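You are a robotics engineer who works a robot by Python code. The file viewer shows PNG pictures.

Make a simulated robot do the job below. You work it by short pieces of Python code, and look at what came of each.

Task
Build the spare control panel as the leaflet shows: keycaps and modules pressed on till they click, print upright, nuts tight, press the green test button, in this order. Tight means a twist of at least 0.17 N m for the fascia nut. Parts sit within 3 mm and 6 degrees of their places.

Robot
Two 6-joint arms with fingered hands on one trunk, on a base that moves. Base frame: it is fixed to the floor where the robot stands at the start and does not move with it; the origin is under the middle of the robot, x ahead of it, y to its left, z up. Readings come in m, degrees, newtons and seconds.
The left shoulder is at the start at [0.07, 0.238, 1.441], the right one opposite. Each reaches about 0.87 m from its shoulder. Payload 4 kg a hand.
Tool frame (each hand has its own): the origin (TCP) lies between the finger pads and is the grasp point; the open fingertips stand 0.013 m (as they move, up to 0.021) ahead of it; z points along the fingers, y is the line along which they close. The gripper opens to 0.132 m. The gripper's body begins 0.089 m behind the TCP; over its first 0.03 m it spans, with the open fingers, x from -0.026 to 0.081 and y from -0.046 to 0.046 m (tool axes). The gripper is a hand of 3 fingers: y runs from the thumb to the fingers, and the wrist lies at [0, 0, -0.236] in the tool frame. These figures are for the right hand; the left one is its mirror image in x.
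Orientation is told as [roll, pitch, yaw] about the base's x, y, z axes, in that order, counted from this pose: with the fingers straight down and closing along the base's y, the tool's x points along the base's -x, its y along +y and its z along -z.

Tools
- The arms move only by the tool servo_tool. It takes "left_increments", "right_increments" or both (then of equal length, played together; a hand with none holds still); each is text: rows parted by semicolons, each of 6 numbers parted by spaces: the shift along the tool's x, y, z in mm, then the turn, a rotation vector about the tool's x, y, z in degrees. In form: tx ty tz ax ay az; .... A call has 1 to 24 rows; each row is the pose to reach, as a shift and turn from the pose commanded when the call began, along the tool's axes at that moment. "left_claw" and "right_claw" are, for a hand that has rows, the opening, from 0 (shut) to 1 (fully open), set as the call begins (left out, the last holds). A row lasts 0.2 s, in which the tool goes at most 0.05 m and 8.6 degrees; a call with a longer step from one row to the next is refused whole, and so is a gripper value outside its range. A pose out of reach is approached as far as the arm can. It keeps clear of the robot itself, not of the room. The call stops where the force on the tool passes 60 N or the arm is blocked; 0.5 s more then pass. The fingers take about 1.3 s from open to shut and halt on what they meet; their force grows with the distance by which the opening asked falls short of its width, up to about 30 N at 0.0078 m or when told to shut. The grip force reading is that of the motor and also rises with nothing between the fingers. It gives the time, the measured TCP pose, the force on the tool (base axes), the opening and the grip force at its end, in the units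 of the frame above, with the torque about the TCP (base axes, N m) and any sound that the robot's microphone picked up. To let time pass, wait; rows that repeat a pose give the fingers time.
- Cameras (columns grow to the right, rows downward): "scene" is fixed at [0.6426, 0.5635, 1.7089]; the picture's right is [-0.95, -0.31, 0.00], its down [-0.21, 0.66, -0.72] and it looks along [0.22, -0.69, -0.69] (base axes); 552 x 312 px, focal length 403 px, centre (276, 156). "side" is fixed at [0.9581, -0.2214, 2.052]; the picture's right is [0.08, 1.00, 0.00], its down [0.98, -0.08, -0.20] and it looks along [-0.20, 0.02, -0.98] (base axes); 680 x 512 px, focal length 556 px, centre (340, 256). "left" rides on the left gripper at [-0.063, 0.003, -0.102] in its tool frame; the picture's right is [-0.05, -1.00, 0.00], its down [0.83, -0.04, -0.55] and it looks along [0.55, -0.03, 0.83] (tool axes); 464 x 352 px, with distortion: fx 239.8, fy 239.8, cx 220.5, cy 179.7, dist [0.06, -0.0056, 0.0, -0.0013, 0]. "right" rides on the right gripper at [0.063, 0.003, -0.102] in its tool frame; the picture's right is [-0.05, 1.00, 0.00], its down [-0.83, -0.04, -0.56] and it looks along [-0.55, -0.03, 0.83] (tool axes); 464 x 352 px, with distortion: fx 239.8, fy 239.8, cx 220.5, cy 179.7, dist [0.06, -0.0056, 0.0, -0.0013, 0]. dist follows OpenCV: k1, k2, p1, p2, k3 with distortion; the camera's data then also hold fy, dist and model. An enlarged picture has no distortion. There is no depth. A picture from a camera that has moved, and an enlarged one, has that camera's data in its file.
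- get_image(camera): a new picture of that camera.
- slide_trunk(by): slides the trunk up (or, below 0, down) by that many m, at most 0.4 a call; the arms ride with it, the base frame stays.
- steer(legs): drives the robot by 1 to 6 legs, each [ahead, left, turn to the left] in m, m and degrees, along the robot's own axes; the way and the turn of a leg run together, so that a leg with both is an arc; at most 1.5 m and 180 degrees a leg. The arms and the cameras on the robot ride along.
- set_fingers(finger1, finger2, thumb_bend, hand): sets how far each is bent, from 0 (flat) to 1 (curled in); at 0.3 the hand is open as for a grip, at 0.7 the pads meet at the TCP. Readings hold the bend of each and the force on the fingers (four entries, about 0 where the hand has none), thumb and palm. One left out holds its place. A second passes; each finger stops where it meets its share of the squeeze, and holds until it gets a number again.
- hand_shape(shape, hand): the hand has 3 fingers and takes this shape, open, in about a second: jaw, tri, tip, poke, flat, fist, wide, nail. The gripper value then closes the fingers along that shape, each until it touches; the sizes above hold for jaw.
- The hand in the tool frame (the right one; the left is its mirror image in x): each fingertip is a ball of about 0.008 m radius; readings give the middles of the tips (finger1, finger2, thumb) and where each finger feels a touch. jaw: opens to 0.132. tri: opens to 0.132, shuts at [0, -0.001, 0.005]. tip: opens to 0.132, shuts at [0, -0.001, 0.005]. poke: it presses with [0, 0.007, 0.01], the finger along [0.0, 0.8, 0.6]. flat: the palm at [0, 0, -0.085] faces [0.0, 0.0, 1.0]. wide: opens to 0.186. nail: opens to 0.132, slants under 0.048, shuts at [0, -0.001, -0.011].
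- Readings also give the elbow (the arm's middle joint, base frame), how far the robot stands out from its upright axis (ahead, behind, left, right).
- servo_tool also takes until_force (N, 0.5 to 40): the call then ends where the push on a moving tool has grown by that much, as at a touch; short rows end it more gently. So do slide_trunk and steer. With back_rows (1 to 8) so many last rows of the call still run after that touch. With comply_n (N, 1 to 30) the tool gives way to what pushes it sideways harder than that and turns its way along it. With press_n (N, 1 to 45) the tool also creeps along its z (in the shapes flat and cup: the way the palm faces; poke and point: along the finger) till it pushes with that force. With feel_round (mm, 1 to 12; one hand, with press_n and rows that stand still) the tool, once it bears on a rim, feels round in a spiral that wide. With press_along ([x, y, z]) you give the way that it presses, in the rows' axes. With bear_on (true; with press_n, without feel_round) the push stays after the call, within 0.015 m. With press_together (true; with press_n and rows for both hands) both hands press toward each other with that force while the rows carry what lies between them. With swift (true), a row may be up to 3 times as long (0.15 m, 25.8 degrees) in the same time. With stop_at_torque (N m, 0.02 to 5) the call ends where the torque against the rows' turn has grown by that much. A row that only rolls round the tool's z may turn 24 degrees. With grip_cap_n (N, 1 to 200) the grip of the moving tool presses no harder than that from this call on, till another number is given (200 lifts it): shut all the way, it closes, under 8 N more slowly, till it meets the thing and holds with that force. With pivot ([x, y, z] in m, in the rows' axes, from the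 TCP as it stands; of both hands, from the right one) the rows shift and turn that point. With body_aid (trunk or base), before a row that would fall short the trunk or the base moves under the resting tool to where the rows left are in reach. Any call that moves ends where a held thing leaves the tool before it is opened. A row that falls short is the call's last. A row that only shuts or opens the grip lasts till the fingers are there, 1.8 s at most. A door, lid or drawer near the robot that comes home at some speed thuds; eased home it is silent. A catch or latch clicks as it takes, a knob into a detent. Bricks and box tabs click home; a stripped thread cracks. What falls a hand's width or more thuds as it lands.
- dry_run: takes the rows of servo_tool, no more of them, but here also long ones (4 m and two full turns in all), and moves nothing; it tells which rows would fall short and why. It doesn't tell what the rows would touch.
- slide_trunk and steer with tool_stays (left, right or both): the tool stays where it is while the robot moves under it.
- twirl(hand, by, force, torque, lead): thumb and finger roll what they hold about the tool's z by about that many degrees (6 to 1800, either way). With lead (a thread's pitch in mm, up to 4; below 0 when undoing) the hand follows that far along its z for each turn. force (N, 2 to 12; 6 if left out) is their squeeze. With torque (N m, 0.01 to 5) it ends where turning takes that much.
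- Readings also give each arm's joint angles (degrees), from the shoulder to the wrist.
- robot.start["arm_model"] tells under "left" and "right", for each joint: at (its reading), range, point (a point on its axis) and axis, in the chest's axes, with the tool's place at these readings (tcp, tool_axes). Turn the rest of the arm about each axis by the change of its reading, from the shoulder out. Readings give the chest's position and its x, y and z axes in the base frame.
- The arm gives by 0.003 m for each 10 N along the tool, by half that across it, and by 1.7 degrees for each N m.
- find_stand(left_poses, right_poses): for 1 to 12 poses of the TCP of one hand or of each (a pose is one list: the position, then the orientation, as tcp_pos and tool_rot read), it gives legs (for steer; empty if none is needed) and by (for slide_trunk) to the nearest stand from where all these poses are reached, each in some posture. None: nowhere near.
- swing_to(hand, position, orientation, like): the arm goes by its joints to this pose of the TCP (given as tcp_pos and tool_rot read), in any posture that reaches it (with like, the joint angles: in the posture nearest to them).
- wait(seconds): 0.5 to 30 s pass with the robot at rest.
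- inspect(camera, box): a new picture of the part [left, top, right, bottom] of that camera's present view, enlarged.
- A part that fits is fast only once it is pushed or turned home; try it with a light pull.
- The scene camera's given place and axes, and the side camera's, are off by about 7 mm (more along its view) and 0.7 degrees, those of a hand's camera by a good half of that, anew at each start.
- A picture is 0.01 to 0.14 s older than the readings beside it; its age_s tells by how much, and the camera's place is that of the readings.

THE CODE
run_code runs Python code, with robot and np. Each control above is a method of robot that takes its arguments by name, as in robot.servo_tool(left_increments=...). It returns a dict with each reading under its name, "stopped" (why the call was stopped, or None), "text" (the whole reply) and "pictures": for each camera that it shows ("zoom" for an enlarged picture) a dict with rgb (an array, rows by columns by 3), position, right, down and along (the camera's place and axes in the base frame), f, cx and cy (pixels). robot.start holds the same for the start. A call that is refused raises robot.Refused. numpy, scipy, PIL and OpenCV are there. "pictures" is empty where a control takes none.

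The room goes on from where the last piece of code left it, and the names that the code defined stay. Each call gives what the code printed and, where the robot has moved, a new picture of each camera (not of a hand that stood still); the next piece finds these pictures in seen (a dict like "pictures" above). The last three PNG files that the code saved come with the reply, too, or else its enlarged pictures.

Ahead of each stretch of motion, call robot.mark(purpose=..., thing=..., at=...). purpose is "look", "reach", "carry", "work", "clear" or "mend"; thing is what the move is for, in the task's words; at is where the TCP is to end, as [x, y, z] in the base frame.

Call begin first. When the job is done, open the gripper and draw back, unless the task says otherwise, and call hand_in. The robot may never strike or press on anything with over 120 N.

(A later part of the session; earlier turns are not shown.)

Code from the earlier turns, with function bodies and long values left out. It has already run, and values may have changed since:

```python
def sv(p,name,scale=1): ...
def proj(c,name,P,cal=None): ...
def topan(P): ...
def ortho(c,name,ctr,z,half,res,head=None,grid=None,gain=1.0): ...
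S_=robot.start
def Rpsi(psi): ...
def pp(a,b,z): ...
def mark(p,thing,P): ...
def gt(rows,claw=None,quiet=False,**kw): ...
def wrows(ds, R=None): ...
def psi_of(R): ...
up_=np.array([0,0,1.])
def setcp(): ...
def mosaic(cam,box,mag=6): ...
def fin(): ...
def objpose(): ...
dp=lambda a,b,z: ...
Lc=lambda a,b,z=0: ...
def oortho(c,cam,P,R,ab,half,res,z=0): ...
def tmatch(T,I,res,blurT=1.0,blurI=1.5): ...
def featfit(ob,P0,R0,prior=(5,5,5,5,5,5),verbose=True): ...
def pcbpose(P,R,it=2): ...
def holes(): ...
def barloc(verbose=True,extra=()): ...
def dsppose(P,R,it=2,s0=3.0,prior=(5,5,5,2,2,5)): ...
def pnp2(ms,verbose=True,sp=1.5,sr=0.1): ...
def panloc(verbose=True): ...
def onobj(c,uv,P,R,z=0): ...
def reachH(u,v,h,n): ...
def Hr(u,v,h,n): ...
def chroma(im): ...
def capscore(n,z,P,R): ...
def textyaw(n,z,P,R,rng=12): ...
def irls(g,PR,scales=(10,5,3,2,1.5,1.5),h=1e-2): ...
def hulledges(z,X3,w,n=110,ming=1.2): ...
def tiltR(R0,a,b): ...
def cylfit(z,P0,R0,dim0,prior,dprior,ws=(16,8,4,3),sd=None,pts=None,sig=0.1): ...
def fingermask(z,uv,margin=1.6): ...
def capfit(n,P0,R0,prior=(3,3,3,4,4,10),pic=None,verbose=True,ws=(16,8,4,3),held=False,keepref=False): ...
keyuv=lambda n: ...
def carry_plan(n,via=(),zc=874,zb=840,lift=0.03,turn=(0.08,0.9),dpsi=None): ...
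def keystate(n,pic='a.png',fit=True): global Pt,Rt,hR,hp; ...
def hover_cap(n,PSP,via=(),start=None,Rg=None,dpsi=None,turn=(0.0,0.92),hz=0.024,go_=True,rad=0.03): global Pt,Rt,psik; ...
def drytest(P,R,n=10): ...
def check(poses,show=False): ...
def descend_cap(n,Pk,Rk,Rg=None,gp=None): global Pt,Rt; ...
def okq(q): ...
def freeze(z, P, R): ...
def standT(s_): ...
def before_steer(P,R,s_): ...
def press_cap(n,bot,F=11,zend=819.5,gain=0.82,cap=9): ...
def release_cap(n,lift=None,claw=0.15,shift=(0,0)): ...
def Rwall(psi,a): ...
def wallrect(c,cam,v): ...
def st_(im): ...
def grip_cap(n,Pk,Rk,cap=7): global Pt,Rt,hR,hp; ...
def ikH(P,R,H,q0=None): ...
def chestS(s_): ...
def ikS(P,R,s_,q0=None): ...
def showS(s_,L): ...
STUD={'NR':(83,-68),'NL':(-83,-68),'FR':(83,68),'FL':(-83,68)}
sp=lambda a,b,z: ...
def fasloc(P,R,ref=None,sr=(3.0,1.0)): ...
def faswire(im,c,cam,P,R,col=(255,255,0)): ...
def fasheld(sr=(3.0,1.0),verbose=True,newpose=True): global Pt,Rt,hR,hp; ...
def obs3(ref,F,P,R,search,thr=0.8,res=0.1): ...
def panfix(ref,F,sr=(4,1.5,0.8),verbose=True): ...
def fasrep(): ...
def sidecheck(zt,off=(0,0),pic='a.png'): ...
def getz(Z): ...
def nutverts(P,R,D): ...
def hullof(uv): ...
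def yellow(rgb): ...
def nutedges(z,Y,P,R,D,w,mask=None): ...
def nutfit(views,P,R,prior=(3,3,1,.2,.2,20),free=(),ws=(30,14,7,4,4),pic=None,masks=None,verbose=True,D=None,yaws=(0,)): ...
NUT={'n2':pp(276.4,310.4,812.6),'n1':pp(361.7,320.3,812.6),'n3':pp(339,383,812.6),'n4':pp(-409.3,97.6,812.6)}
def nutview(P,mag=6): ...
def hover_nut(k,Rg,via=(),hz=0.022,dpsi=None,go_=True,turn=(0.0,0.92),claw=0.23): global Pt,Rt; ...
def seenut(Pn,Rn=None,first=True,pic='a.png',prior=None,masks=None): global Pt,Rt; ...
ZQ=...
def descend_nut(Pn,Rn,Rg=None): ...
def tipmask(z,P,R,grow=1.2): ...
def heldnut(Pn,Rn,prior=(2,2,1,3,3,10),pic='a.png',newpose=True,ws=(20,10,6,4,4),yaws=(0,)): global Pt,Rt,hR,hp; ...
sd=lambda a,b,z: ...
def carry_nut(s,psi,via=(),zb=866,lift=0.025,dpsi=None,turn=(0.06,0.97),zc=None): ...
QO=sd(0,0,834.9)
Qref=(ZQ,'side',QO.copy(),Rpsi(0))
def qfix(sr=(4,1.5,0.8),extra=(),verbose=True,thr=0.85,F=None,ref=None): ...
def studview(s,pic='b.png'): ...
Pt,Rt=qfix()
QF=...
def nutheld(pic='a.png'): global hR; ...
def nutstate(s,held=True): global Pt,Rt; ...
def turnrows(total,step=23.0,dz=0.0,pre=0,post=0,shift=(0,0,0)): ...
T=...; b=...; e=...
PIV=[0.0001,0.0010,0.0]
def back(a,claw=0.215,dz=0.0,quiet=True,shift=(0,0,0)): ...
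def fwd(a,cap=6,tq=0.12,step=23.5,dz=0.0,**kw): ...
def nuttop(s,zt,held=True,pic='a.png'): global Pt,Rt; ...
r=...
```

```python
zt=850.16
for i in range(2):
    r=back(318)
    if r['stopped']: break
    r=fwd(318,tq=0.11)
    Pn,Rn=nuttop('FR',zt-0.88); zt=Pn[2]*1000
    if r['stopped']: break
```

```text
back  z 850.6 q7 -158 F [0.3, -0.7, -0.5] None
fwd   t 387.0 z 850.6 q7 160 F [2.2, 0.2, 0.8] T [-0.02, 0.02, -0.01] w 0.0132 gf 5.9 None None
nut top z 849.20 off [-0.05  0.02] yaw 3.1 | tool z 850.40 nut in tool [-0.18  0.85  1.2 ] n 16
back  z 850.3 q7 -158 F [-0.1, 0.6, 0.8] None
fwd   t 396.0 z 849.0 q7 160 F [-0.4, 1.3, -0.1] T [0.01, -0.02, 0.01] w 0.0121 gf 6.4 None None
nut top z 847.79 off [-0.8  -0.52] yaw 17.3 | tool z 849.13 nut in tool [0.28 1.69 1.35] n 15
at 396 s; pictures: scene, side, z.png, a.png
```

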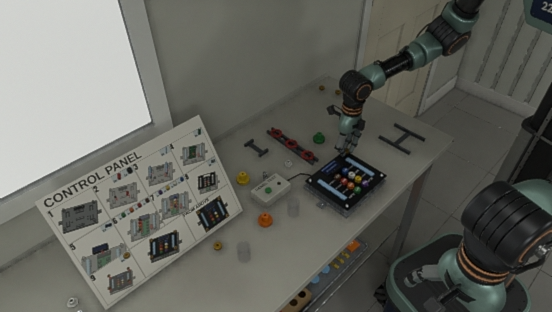

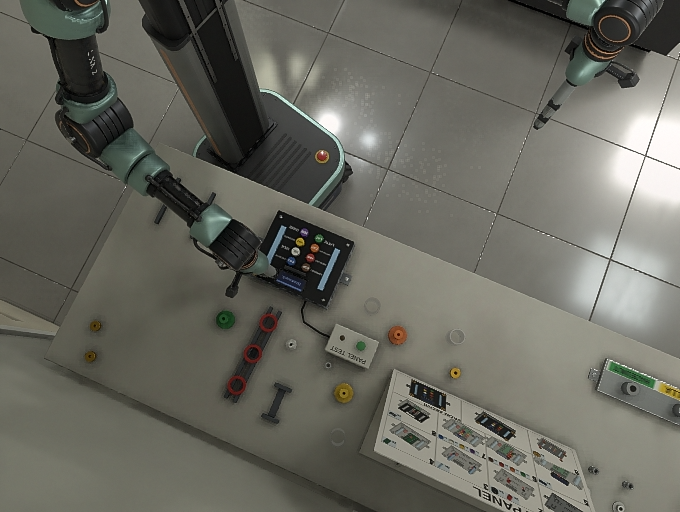

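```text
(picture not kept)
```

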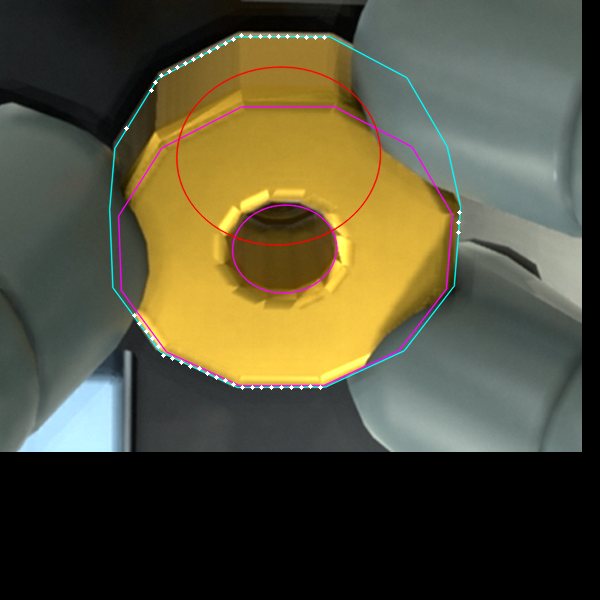

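```python
def sideshift(Z=None,pic=None):
    Z=Z or mosaic('side',[240,200,365,320],6); out={}
    groups={'fascia':[((a,b,0),3.6) for b in (18,-6,-30,-54) for a in (-52,-44,-36,36,44,52)],'caps':[((a,b-0.7,8.05),4.2) for a in (-18,18) for b in (18,-6,-30,-54)],'disp':[((a,57,2.1),4.0) for a in (-17,-6,6,17)],
            'barR':[((66,47,2.1),7.5),((66,-47,2.1),7.5)],'barL':[((-66,47,2.1),7.5),((-66,-47,2.1),7.5)]}
    for g,F in groups.items():
        o=[]
        for (a,b,zz),h in F:
            off,s=tmatch(oortho(ZQ,'side',QO,Rpsi(0),(a,b),h,0.1,z=zz),oortho(Z,'side',QO,Rpsi(0),(a,b),h+2.5,0.1,z=zz),0.1,2.0,2.0)
            if s>0.9: o.append((a,b,*off))
        out[g]=np.array(o)
        if len(o): print(g,len(o),np.round(np.median(out[g][:,2:],0),2),'spread',np.round(np.ptp(out[g][:,2:],axis=0),2))
    if pic: sv(ortho(Z,'side',dp(0,0,840),0.8349,(0.11,0.095),0.0002,grid=None,gain=1.8),pic)
    return out,Z
o,Z=sideshift(pic='b.png')
print([(m[4],np.round((proj(m[0],'right',m[1])-m[2])/m[0]['f']*150,2).tolist()) for m in qfix.ob])
```

```text
fascia 24 [0.7  0.15] spread [0.12 0.16]
caps 8 [ 0. -0.] spread [0.01 0.01]
disp 4 [-0.    0.01] spread [0.01 0.01]
barR 1 [ 0.28 -0.46] spread [0. 0.]
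barL 2 [-0.01  0.02] spread [0.01 0.  ]
[((52, 18), [-0.08, -0.02]), ((36, -6), [-0.08, 0.07]), ((44, -6), [-0.06, 0.04]), ((52, -6), [-0.03, 0.0]), ((36, -30), [-0.04, 0.04]), ((44, -30), [-0.01, 0.02]), ((52, -30), [0.03, -0.01]), ((36, -54), [0.02, 0.01]), ((44, -54), [0.0, -0.03]), ((52, -54), [0.06, -0.03]), ((18, -54.7), [0.53, 0.01]), ((-17, 57), [-0.13, -0.01]), ((-6, 57), [0.04, -0.02]), ((6, 57), [0.18, -0.03]), ((17, 57), [0.32, -0.09])]
at 396 s; pictures: b.png
```

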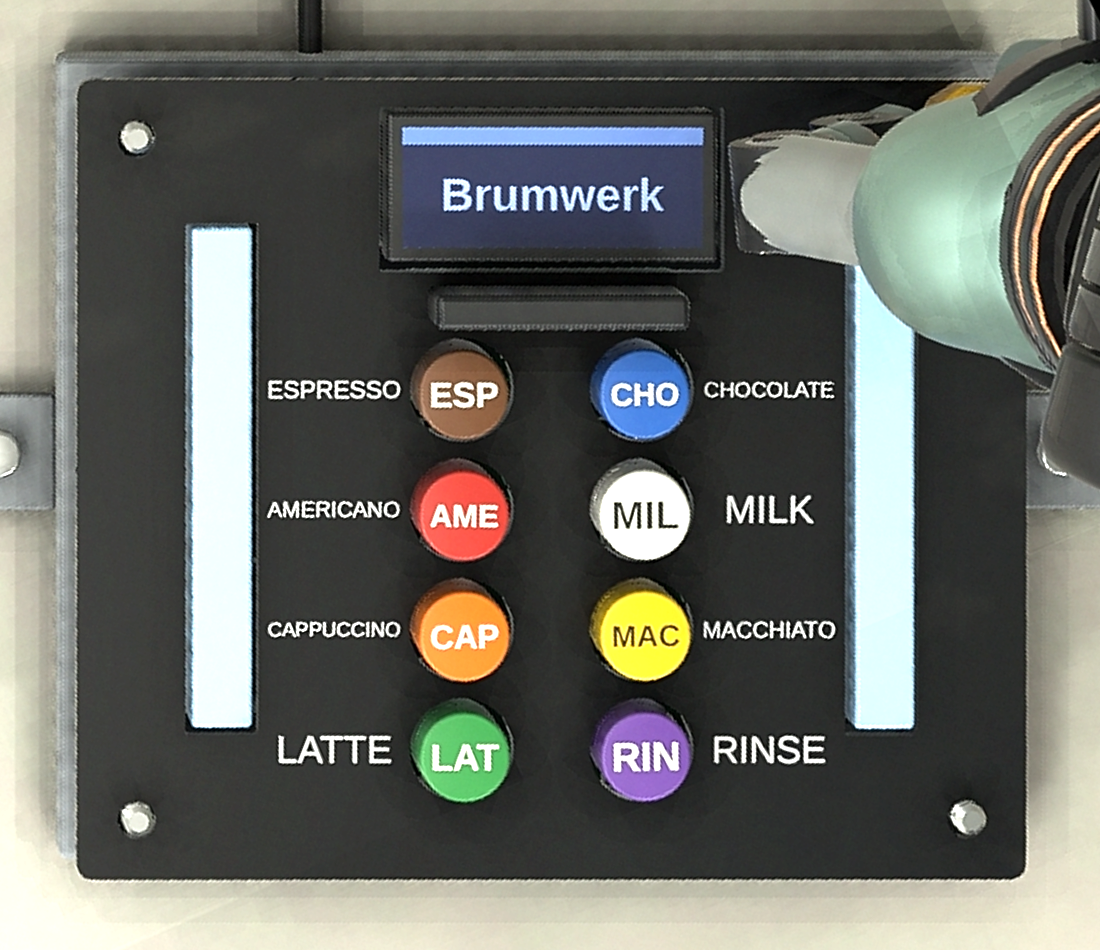

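```python
FSH=np.zeros(3)
def updfas(verbose=False):
    global FSH
    Z=mosaic('side',[240,200,365,320],6); o=[]
    for (a,b,zz),h in QF[:24]:
        off,s=tmatch(oortho(ZQ,'side',QO,Rpsi(0),(a,b),h,0.1),oortho(Z,'side',QO,Rpsi(0),(a,b),h+2.5,0.1),0.1,2.0,2.0)
        if s>0.9: o.append((a,b,*off))
    o=np.array(o)
    if len(o)>=4:
        A=np.concatenate([np.c_[np.ones(len(o)),np.zeros(len(o)),-o[:,1]],np.c_[np.zeros(len(o)),np.ones(len(o)),o[:,0]]]); y=np.r_[o[:,2],o[:,3]]
        x=np.linalg.lstsq(A,y,rcond=None)[0]; FSH=np.r_[x[:2],np.degrees(x[2])]
    print('fascia shift',np.round(FSH,2),len(o))
def qfix(sr=(3,1.0),verbose=True,thr=0.85):
    c=setcp()
    for s in sr:
        ob=obs3(Qref,QF[:24],QO+pp(FSH[0],FSH[1],0)-pp(0,0,0),Rpsi(FSH[2]),s,thr=thr)+obs3(Qref,QF[24:],QO,Rpsi(0),s,thr=thr)
        P,R=pnp2(ob,verbose=verbose and s==sr[-1],sp=2.5,sr=0.2)
    fin(); qfix.ob=ob; return P,R
updfas()
Pt,Rt=qfix(); Pn,Rn=nuttop('FR',848.2)
print(S_['right_fingertips'],S_['right_touch'],S_['right_finger forces'])
zz=mosaic('scene',[330,135,365,165],6); sv(np.clip(zz['rgb']*2.0,0,255).astype(np.uint8),'b.png',4)
```

```text
fascia shift [ 0.72  0.14 -0.08] 24
pnp [-1.98  0.87  0.17] [-0.02 -0.04 -0.21] n 15 med 0.015 out 0 tool [ 81.23  67.37 849.95] psi -174.97
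nut top z 848.40 off [0.02 0.07] yaw 17.4 | tool z 849.95 nut in tool [0.19 1.66 1.54] n 15
[[0.0125, 0.0137, 0.0051], [-0.0117, 0.013, 0.0056], [0.0001, -0.0171, 0.0039]] [[0.0071, 0.0096, 0.0046], [-0.0074, 0.0087, 0.0062], [0.0005, -0.0091, 0.004]] [3.0, 3.8, 0.0, 0.1, 6.3, 0.0]
at 396 s; pictures: z.png, a.png, b.png
```

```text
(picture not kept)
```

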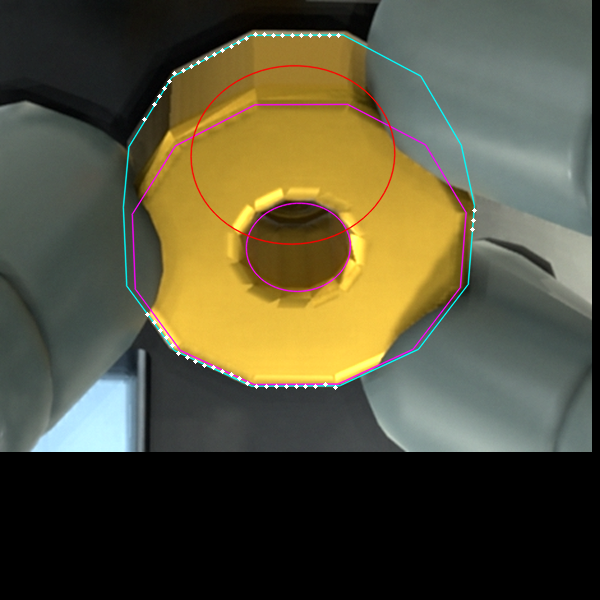

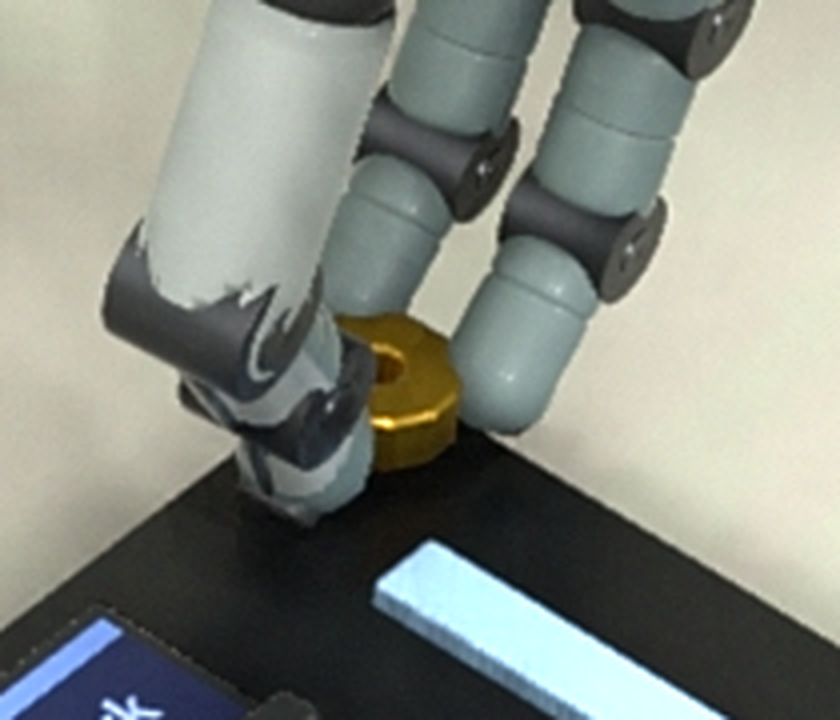

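```python
def back_over(a,up=3.0,dzend=0.0,claw=0.215):
    rows=turnrows(-a,step=23.5); n=len(rows)
    prof=[up]*(n-1)+[up*0.4-dzend*0.6]
    rows=[(0,0,0,0,0,0),(0,0,-up*0.7,0,0,0)]+[(0,0,-p,0,0,r_[5]) for r_,p in zip(rows,prof)]+[(0,0,dzend,0,0,-a)]
    r=gt(rows,claw=claw,pivot=PIV,quiet=True); print('back  z %.1f q7 %.0f F'%(r['right_tcp_pos'][2]*1000,r['right_joint angles'][6]),r['right_ft_force'],r['stopped']); return r
mark('work','fascia nut',Pt-up_*0.001)
r=back_over(172,dzend=0.6)
Pn,Rn=nuttop('FR',848.4,pic='b.png'); print('psi',psi_of(Rt))
```

```text
Traceback (most recent call last):
  File "code245", line 8, in <module>
    r=back_over(172,dzend=0.6)
  File "code245", line 6, in back_over
    r=gt(rows,claw=claw,pivot=PIV,quiet=True); print('back  z %.1f q7 %.0f F'%(r['right_tcp_pos'][2]*1000,r['right_joint angles'][6]),r['right_ft_force'],r['stopped']); return r
  File "code28", line 6, in gt
    return upd(robot.servo_tool(**a),quiet)
               ~~~~~~~~~~~~~~~~^^^^^
Refused: row 10 steps farther than a row can; nothing moved
at 396 s; pictures: scene, side
```

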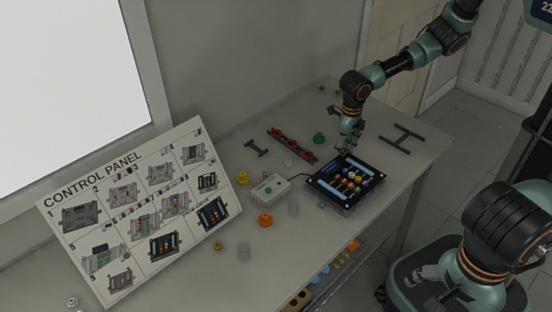

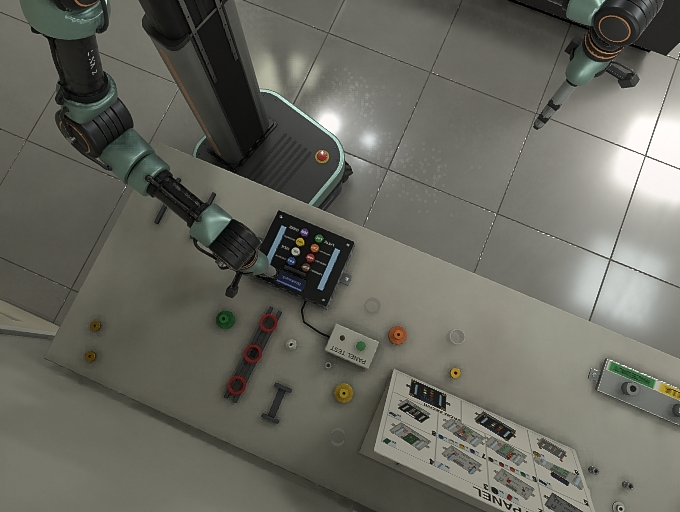

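```python
def back_over(a,up=2.6,dzend=0.0,claw=0.215,nd=4):
    rows=turnrows(-a,step=23.5); n=len(rows)
    prof=[up]*(n-nd)+list(np.linspace(up,-dzend,nd+1)[1:])
    rows=[(0,0,0,0,0,0),(0,0,-up*0.8,0,0,0)]+[(0,0,-p,0,0,r_[5]) for r_,p in zip(rows,prof)]
    r=gt(rows,claw=claw,pivot=PIV,quiet=True); print('back  z %.1f q7 %.0f F'%(r['right_tcp_pos'][2]*1000,r['right_joint angles'][6]),r['right_ft_force'],r['stopped']); return r
r=back_over(172,dzend=0.6)
Pn,Rn=nuttop('FR',848.4,pic='b.png'); print('psi',psi_of(Rt))
```

```text
back  z 850.2 q7 -12 F [0.9, 0.7, 0.5] None
nut top z 847.70 off [-0.01  0.39] yaw 17.0 | tool z 849.42 nut in tool [-0.49  1.14  1.72] n 8
psi -3.1588128578655414
at 400 s; pictures: scene, right, side, z.png, b.png
```

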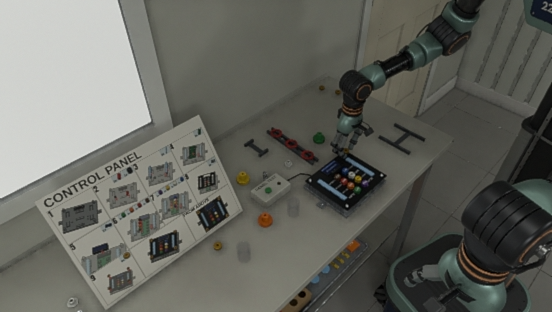

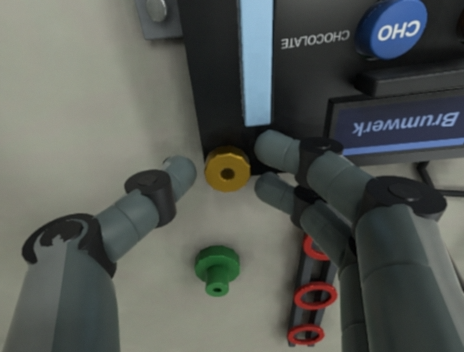

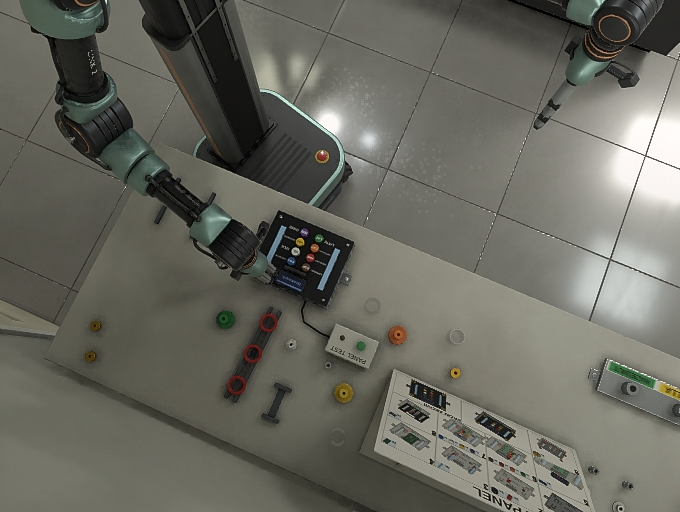

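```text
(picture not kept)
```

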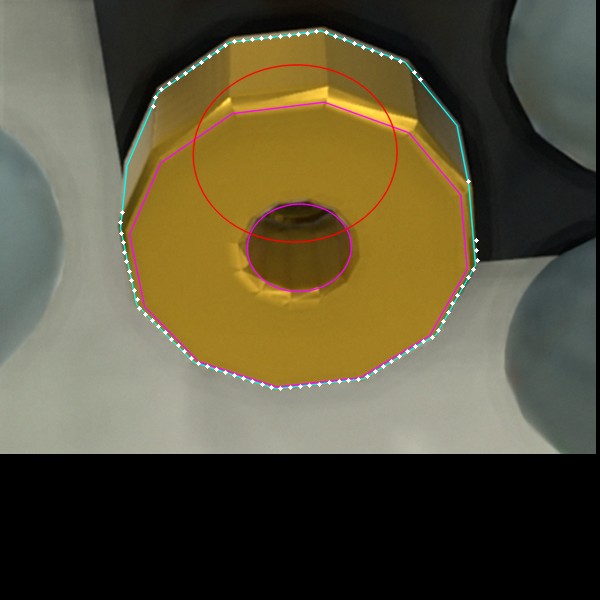

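```python
zt=848.4
for i in range(6):
    r=fwd(98,tq=0.08,step=20)
    if r['stopped']: break
    Pn,Rn=nuttop('FR',zt-0.27); zt-=0.27
    r=back(98)
    if r['stopped']: break
Pn,Rn=nuttop('FR',zt); print(i,psi_of(Rt)); print(S_['right_fingertips'],S_['right_touch'],S_['right_finger forces'])
```

```text
fwd   t 402.2 z 850.4 q7 86 F [3.4, 0.8, 1.3] T [0.0, 0.01, 0.06] w 0.0167 gf 5.1 None None
nut top z 847.44 off [0.37 0.04] yaw 16.0 | tool z 848.99 nut in tool [-0.96  1.61  1.56] n 10
back  z 850.3 q7 -12 F [-0.1, 0.0, -0.2] None
fwd   t 407.4 z 850.7 q7 86 F [-2.6, 0.4, -0.7] T [-0.01, 0.04, 0.04] w 0.0115 gf 6.0 None None
nut top z 847.21 off [0.33 0.07] yaw 11.2 | tool z 849.76 nut in tool [-0.69  2.06  2.55] n 10
back  z 849.8 q7 -12 F [0.6, 0.3, -0.9] None
fwd   t 412.8 z 849.2 q7 86 F [0.3, 0.2, 0.5] T [0.03, 0.03, 0.08] w 0.0146 gf 5.8 None stopped in row 7 (right hand): the torque grew by the amount asked; the commanded pose is now the measured one
nut top z 847.23 off [0.32 0.05] yaw 23.3 | tool z 848.93 nut in tool [-0.65  1.73  1.7 ] n 10
2 -100.6831768124036
[[0.012, 0.0134, 0.0034], [-0.0118, 0.014, 0.0052], [-0.0005, -0.0158, 0.0038]] [[0.0057, 0.0102, 0.0037], [-0.0075, 0.0091, 0.0048], [0.0003, -0.0102, 0.0039]] [3.8, 3.5, 0.0, 0.1, 5.5, 0.1]
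at 413 s; pictures: scene, right, side, z.png, a.png
```

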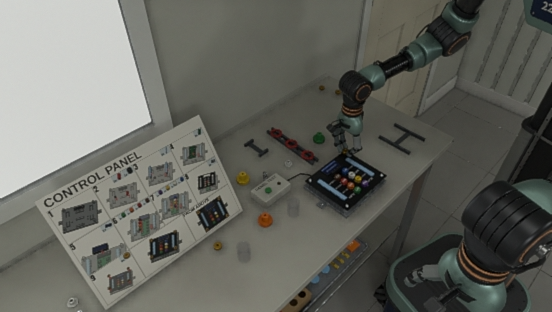

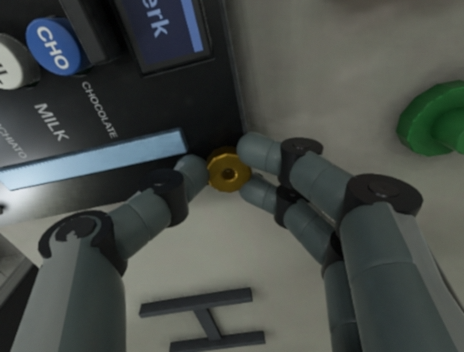

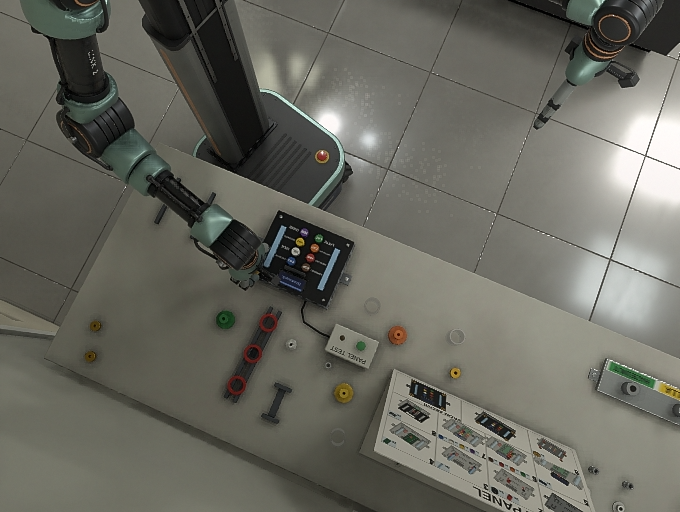

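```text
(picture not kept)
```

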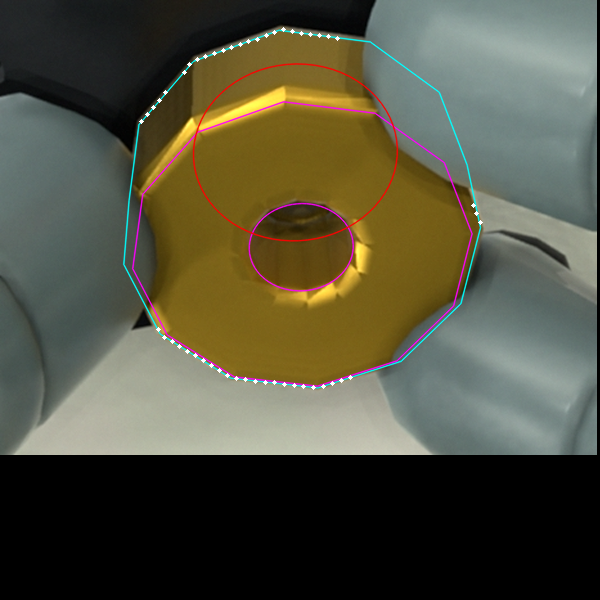

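```python
r=back(80)
Pn,Rn=nuttop('FR',847.4,pic='b.png')
def tighten(a=57,cap=18,tq=0.21,step=2.6,close=True):
    n=int(round(a/step)); rows=([(0,0,0,0,0,0)] if close else [])+[(0,0,0,0,0,step*(i+1)) for i in range(n)]
    kw=dict(claw=0,grip_cap_n=cap) if close else {}
    q0=S_['right_joint angles'][6]; r=gt(rows,pivot=PIV,stop_at_torque=tq,quiet=True,**kw)
    print('tight t %.1f turned %.1f F'%(r['t'],r['right_joint angles'][6]-q0),r['right_ft_force'],'T',r['right_wrist_torque'],'w',r['right_grip_width'],'gf',r['right_finger_force'],r['right_finger forces'],r.get('heard'),r['stopped']); return r
r=tighten()
Pn,Rn=nuttop('FR',847.4); print(psi_of(Rt)); print(r['text'][-900:])
```

```text
back  z 849.7 q7 6 F [0.5, -0.1, 0.7] None
nut top z 847.59 off [0.14 0.22] yaw 23.9 | tool z 849.66 nut in tool [-0.51  0.39  2.07] n 7
tight t 422.8 turned 52.4 F [-0.5, 1.4, 0.0] T [0.02, -0.02, 0.17] w 0.0134 gf 17.8 [12.7, 10.6, 0.1, 0.0, 16.4, 0.0] None stopped in row 23 (right hand): the torque grew by the amount asked; the commanded pose is now the measured one
nut top z 847.61 off [0.06 0.17] yaw 3.3 | tool z 848.68 nut in tool [-1.28  1.48  1.07] n 6
-73.34279090115389
: [0.02, -0.02, 0.17]
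right_grip_width: 0.0134
right_finger_force: 17.8
right_shape: tip
right_bend: [0.69, 0.67, 0.65]
right_finger forces: [12.7, 10.6, 0.1, 0.0, 16.4, 0.0]
right_fingertips: [[0.0113, 0.01, 0.0041], [-0.0122, 0.0133, 0.0051], [0.0002, -0.016, 0.0029]]
right_touch: [[0.0068, 0.0066, 0.0038], [-0.0077, 0.0092, 0.0051], [0.001, -0.0102, 0.0033]]
right_joint angles: [-8.6, 19.5, 0.0, 89.3, 19.6, -80.9, 58.1]
right_elbow: [0.5019, -0.6058, 1.1639]
right joints allow a turn about the tool's z of: [110.0, -230.0]
trunk travel left (down, up): [-0.914, 0.026]
robot x, y, heading: [0.2128, -0.4119, 47.0]
stands out: [0.744, 0.264, 0.321, 0.414]
chest position: [0.216, -0.4067, 1.4679]
chest axes: [[0.6804, 0.7328, -0.0028], [-0.7329, 0.6804, 0.0], [0.002, 0.002, 1.0]]
stopped in row 23 (right hand): the torque grew by the amount asked; the commanded pose is now the measured one
at 423 s; pictures: scene, right, side, b.png, z.png, a.png
```

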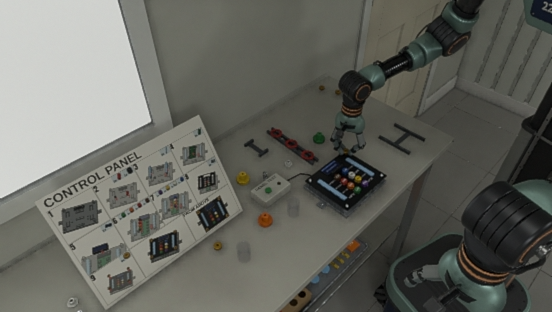

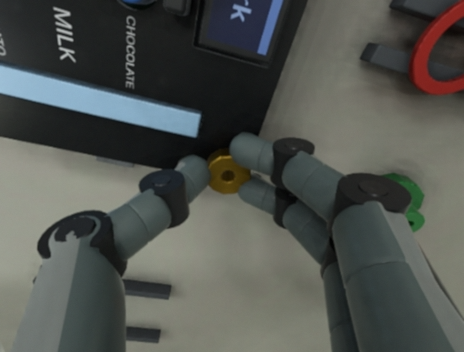

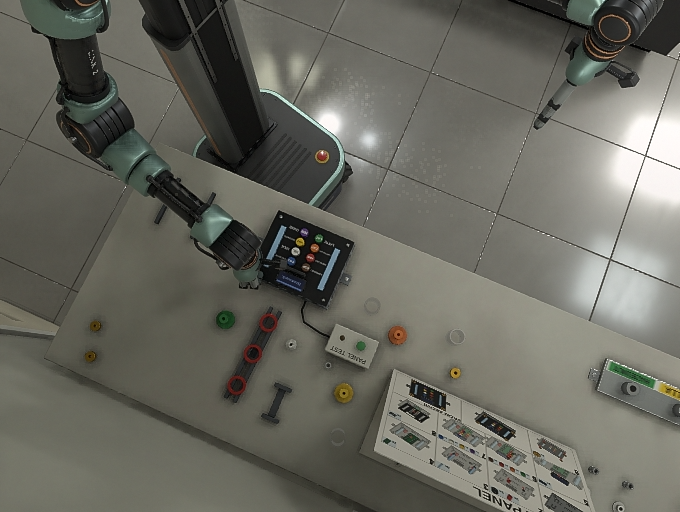

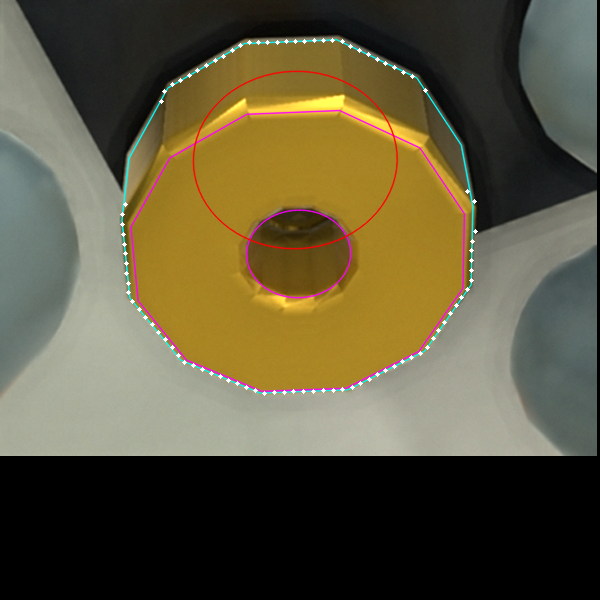

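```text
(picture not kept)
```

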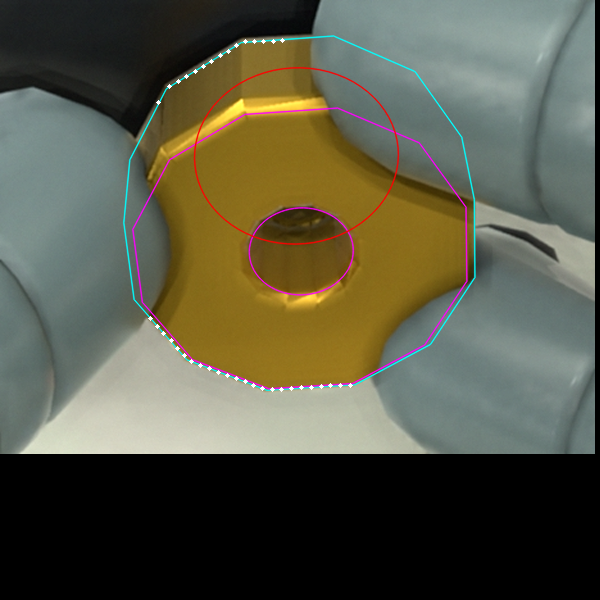

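```python
g=robot.get_image(camera='scene'); print([k for k in g.keys()]); print(g['text'][:600])
```

```text
['stopped', 'text', 'taken', 'pictures']
taken
at 423 s; pictures: none, as the robot has not moved
```

```python
y0=psi_of(Rn)%30
r=tighten(a=20,tq=0.12,step=3.4,close=False)
Pn,Rn=nuttop('FR',847.5); print('nut turned',(y0-psi_of(Rn))%30,psi_of(Rt))
```

```text
tight t 424.8 turned 20.4 F [2.7, 5.0, -0.8] T [0.02, -0.02, 0.06] w 0.013 gf 17.9 [6.1, 13.2, 0.0, 0.0, 14.0, 0.0] None None
nut top z 847.54 off [0.16 0.16] yaw 29.9 | tool z 848.80 nut in tool [-3.58  1.55  1.25] n 9
nut turned 3.3544340329260365 -93.74064017522407
at 425 s; pictures: scene, right, side, z.png, a.png
```

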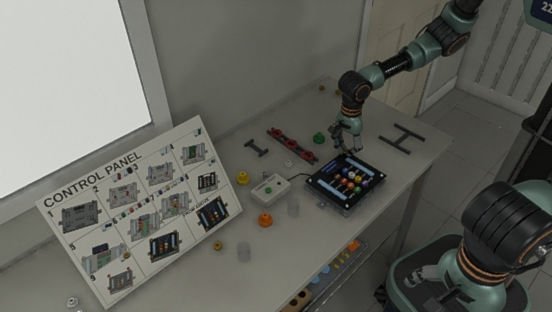

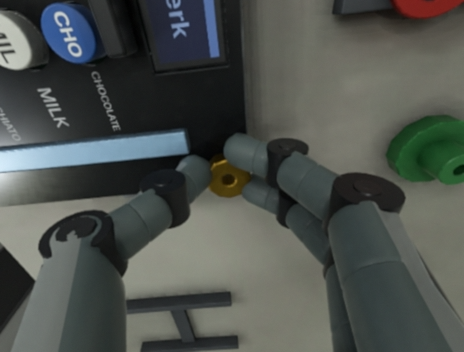

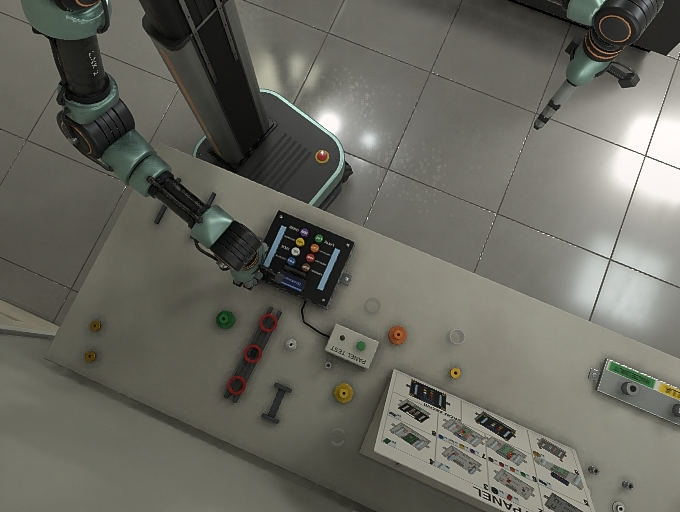

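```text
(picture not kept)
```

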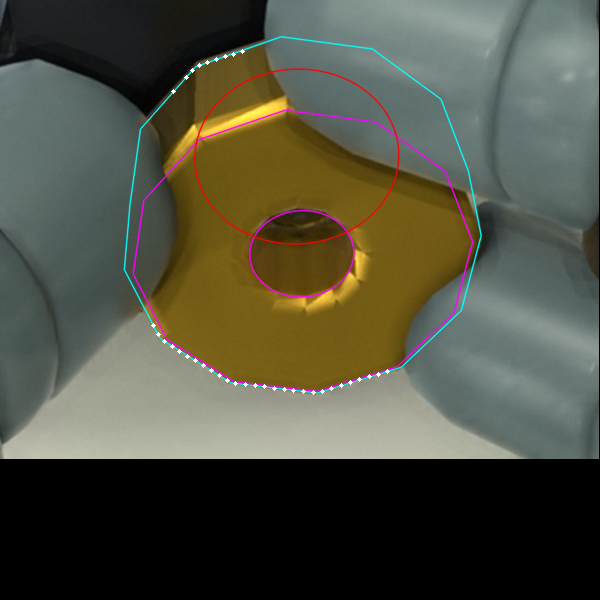

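```python
rows=[(0,0,0,0,0,0),(-0.6,0,0,0,0,0)]+[(-1.0,0,0,0,0,-a) for a in (12,34,55)]
r=gt(rows,claw=0.215,pivot=PIV,quiet=True)
Pn,Rn=nuttop('FR',847.5,pic='b.png'); print(psi_of(Rt))
```

```text
nut top z 847.37 off [0.23 0.24] yaw 29.7 | tool z 848.61 nut in tool [-0.84  0.47  1.24] n 4
-38.82360579921789
at 428 s; pictures: scene, right, side, z.png, b.png
```

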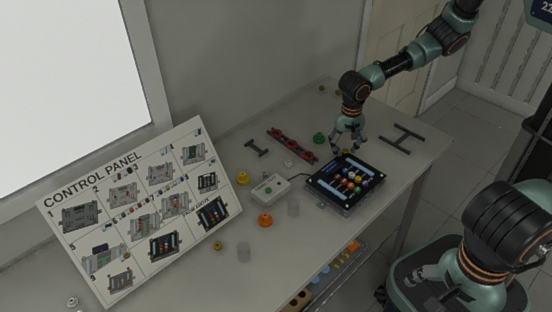

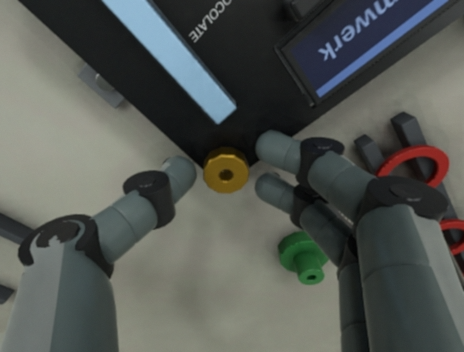

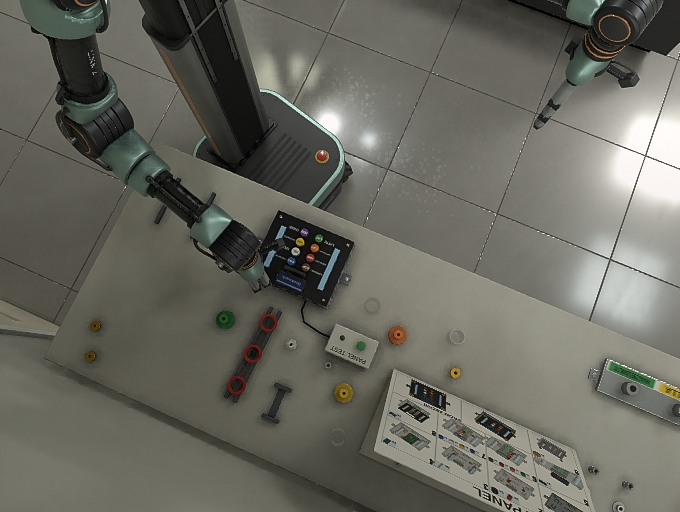

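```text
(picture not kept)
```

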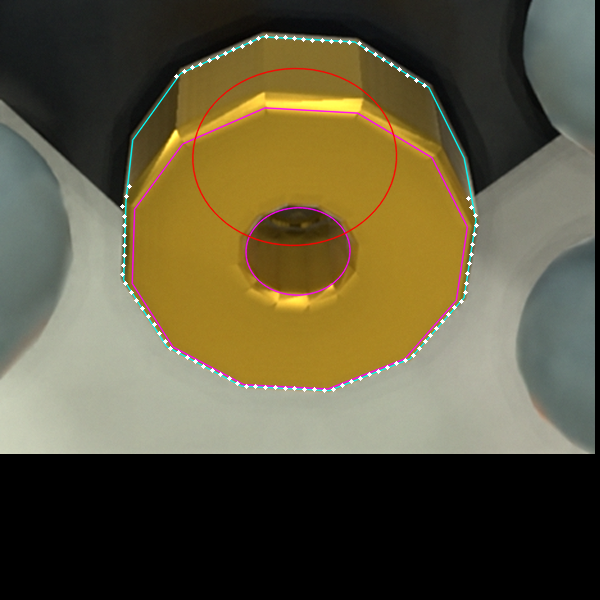

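```python
y0=psi_of(Rn)%30
r=tighten(a=39,cap=30,tq=0.26,step=3.0)
Pn,Rn=nuttop('FR',847.5); print('nut turned',(y0-psi_of(Rn))%30,psi_of(Rt)); print(S_['right_fingertips'])
```

```text
tight t 433.8 turned 35.7 F [-1.1, 1.5, 0.9] T [0.05, -0.1, 0.17] w 0.0111 gf 30.0 [23.2, 26.4, 0.0, 0.0, 23.8, 0.1] None stopped in row 14 (right hand): the torque grew by the amount asked; the commanded pose is now the measured one
nut top z 847.85 off [-0.    0.18] yaw 26.1 | tool z 850.13 nut in tool [-3.56  2.86  2.25] n 8
nut turned 3.6458582049436643 -74.22701734859916
[[0.0119, 0.0011, 0.0016], [-0.012, 0.0157, 0.0053], [-0.0001, -0.014, 0.003]]
at 434 s; pictures: scene, right, side, z.png, a.png
```

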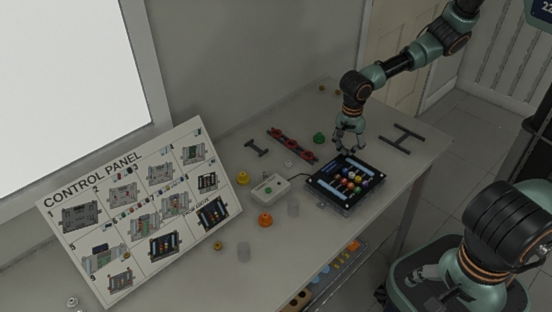

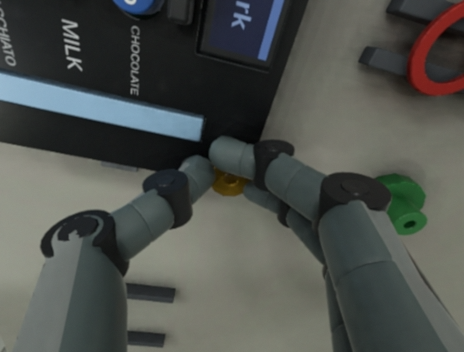

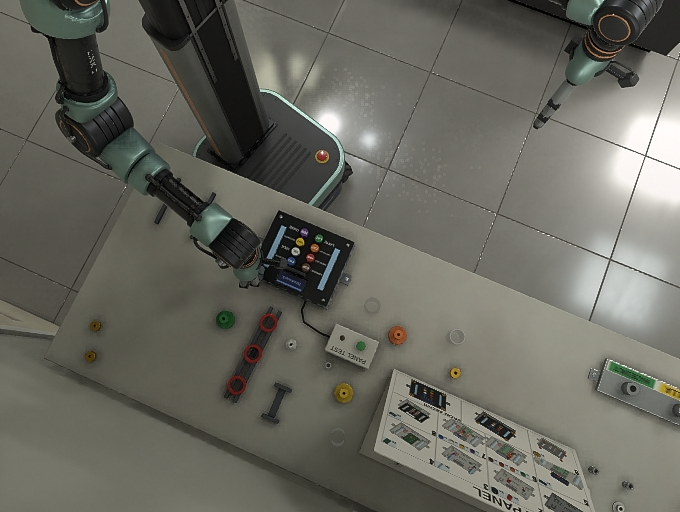

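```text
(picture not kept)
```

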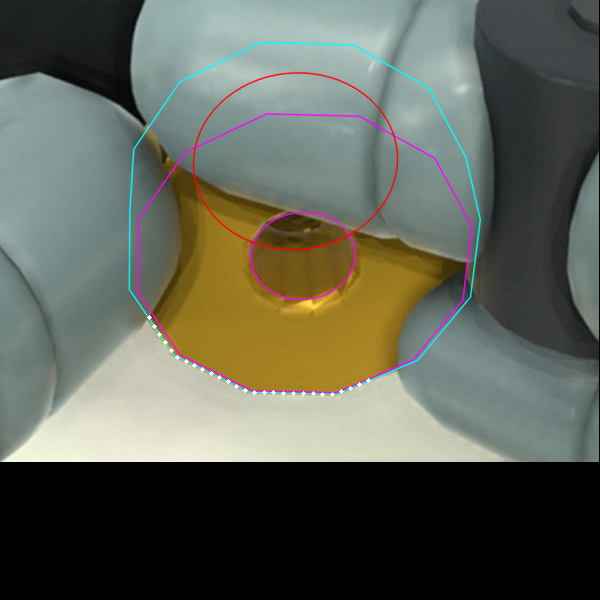

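```python
mark('clear','fascia nut',Pt+up_*0.025)
r=gt([(0,0,0),(0,0,0),(-0.5,0,-6),(-0.5,0,-16),(-0.5,0,-26)],claw=0.23,grip_cap_n=7)
updfas()
Pn,Rn=nuttop('FR',847.5); print(S_['right_fingertips'])
```

```text
t 436.0 stop None | pan [ 81.8  67.1 875.9] rpy [-0.1, 0.2] psi -74.9 F [-0.1, 0.5, 0.8] T [-0.02, -0.02, -0.01] w 0.0311 gf 0.1 q [-9.8, 21.5, 0.0, 95.0, 21.5, -84.5, 61.5] H 1.4681
   extra {"right joints allow a turn about the tool's z of": [110.0, -230.0]}
fascia shift [ 0.64  0.25 -0.12] 22
nut top z 847.36 off [0.22 0.12] yaw 26.6 | tool z 875.26 nut in tool [-3.01  1.27 27.87] n 10
[[0.0123, 0.0235, 0.0057], [-0.0119, 0.0231, 0.0042], [-0.0001, -0.0245, 0.0045]]
at 436 s; pictures: scene, right, side, z.png, a.png
```

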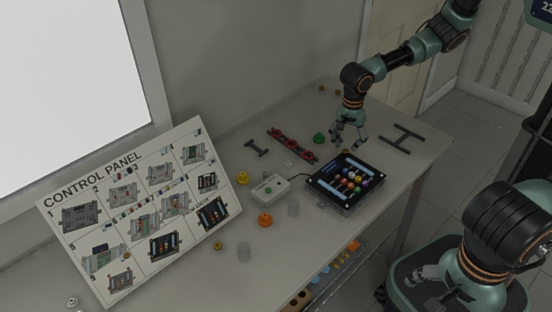

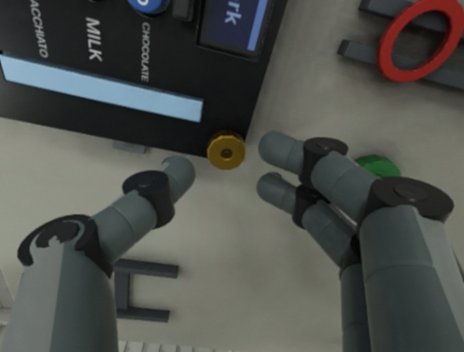

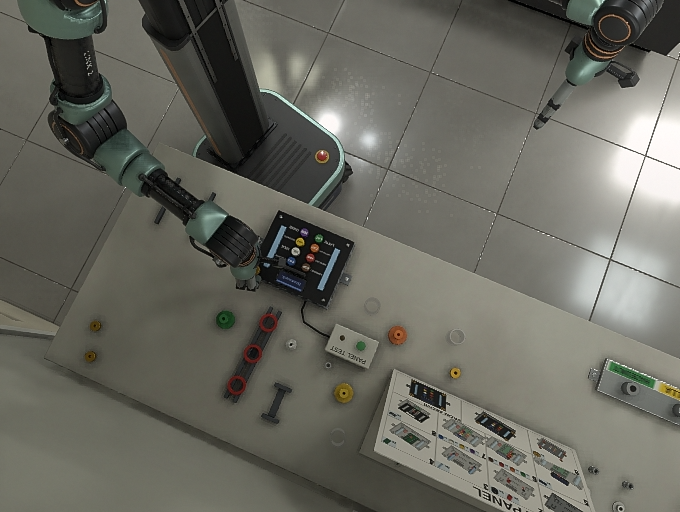

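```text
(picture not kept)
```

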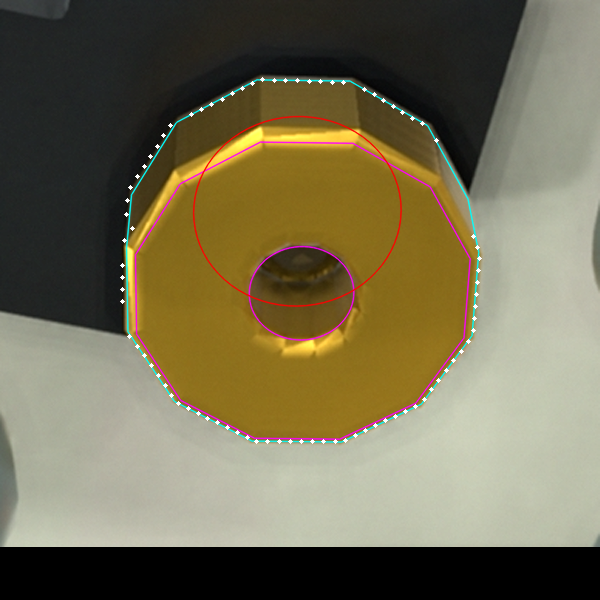

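```python
Pt,Rt=qfix(verbose=False)
GPn=np.array([0.0,1.6,1.5])/1000
if hover_nut('n1',Rpsi(10),via=[pp(315,280,858)],dpsi=10-psi_of(Rt)):
    Pn,Rn=seenut(NUT['n1'])
    e=(Rt.T@(Pn-Pt)-GPn)*1000
    if np.abs(e[:2]).max()<7 and 15<e[2]<30:
        Pn,Rn=descend_nut(Pn,Rn)
```

```text
[(92, 77, 874), (116, 98, 873), (139, 119, 871), (162, 140, 869), (185, 162, 868), (209, 183, 866), (232, 204, 864), (255, 225, 862), (279, 247, 861), (302, 268, 859), (325, 288, 853), (350, 309, 842), (363, 321, 836), (363, 321, 836)]
rows 14 ik err 0.0001 qmin [-35.  24.   0.  53.  24. -83. -67.] qmax [-10.  58.   0.  94.  80. -47.  57.] qend [-28.  55.   0.  53.  80. -47. -67.]
t 439.1 stop None | pan [366.7 320.4 834.9] rpy [0.0, 0.2] psi 10.0 F [-0.7, 0.7, 0.1] T [0.03, 0.04, 0.0] w 0.0311 gf 0.1 q [-28.9, 54.9, 0.0, 53.2, 81.1, -46.6, -67.7] H 1.4682
   extra {"right joints allow a turn about the tool's z of": [240.0, -100.0]}
nut [ 0.64 -0.17 -0.59  0.1   0.04 -2.84] +- [0.06 0.02 0.11 0.22 0.2  0.4 ] in 79/89 top [362.07 320.   813.19] {}
in tool [-0.22  3.31 20.53] tool [365.3 320.5 833.7]
t 440.6 stop None | pan [365.1 320.5 817.6] rpy [0.0, 0.2] psi 10.0 F [0.1, -0.4, 0.2] T [-0.02, 0.02, -0.03] w 0.0311 gf 0.0 q [-23.0, 51.6, 0.0, 47.0, 78.1, -47.6, -71.5] H 1.4682
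   extra {"right joints allow a turn about the tool's z of": [240.0, -100.0]}
nut [ 0.22 -0.04 -0.12  0.07 -0.13 -0.1 ] +- [0.05 0.02 0.09 0.2  0.24 0.35] in 92/102 top [361.35 320.27 813.31] {}
in tool [0.95 1.54 3.65] tool [362.7 321.5 817. ]
at 441 s; pictures: scene, right, side, z.png, a.png
```

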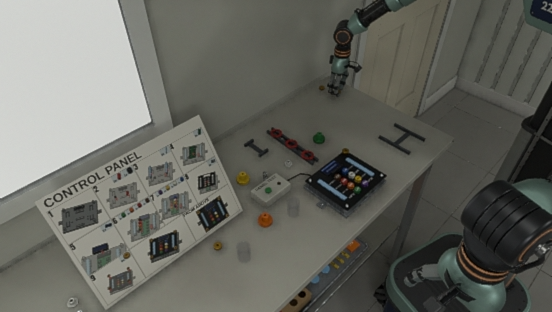

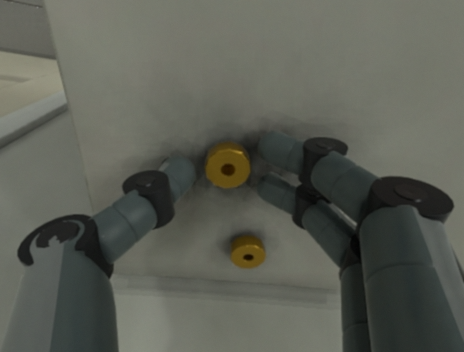

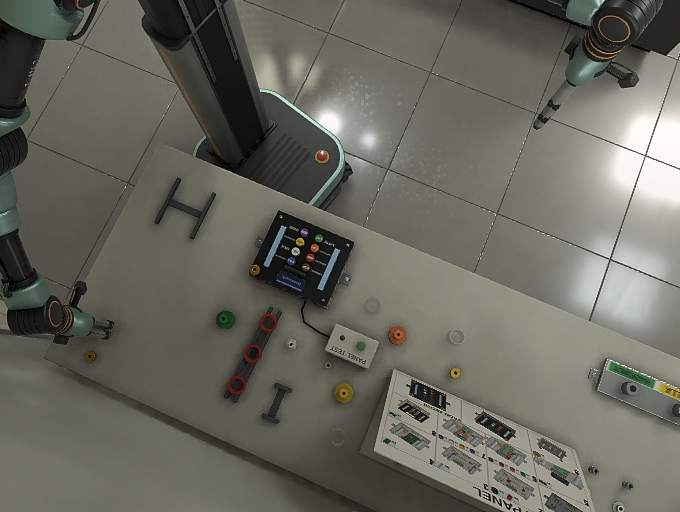

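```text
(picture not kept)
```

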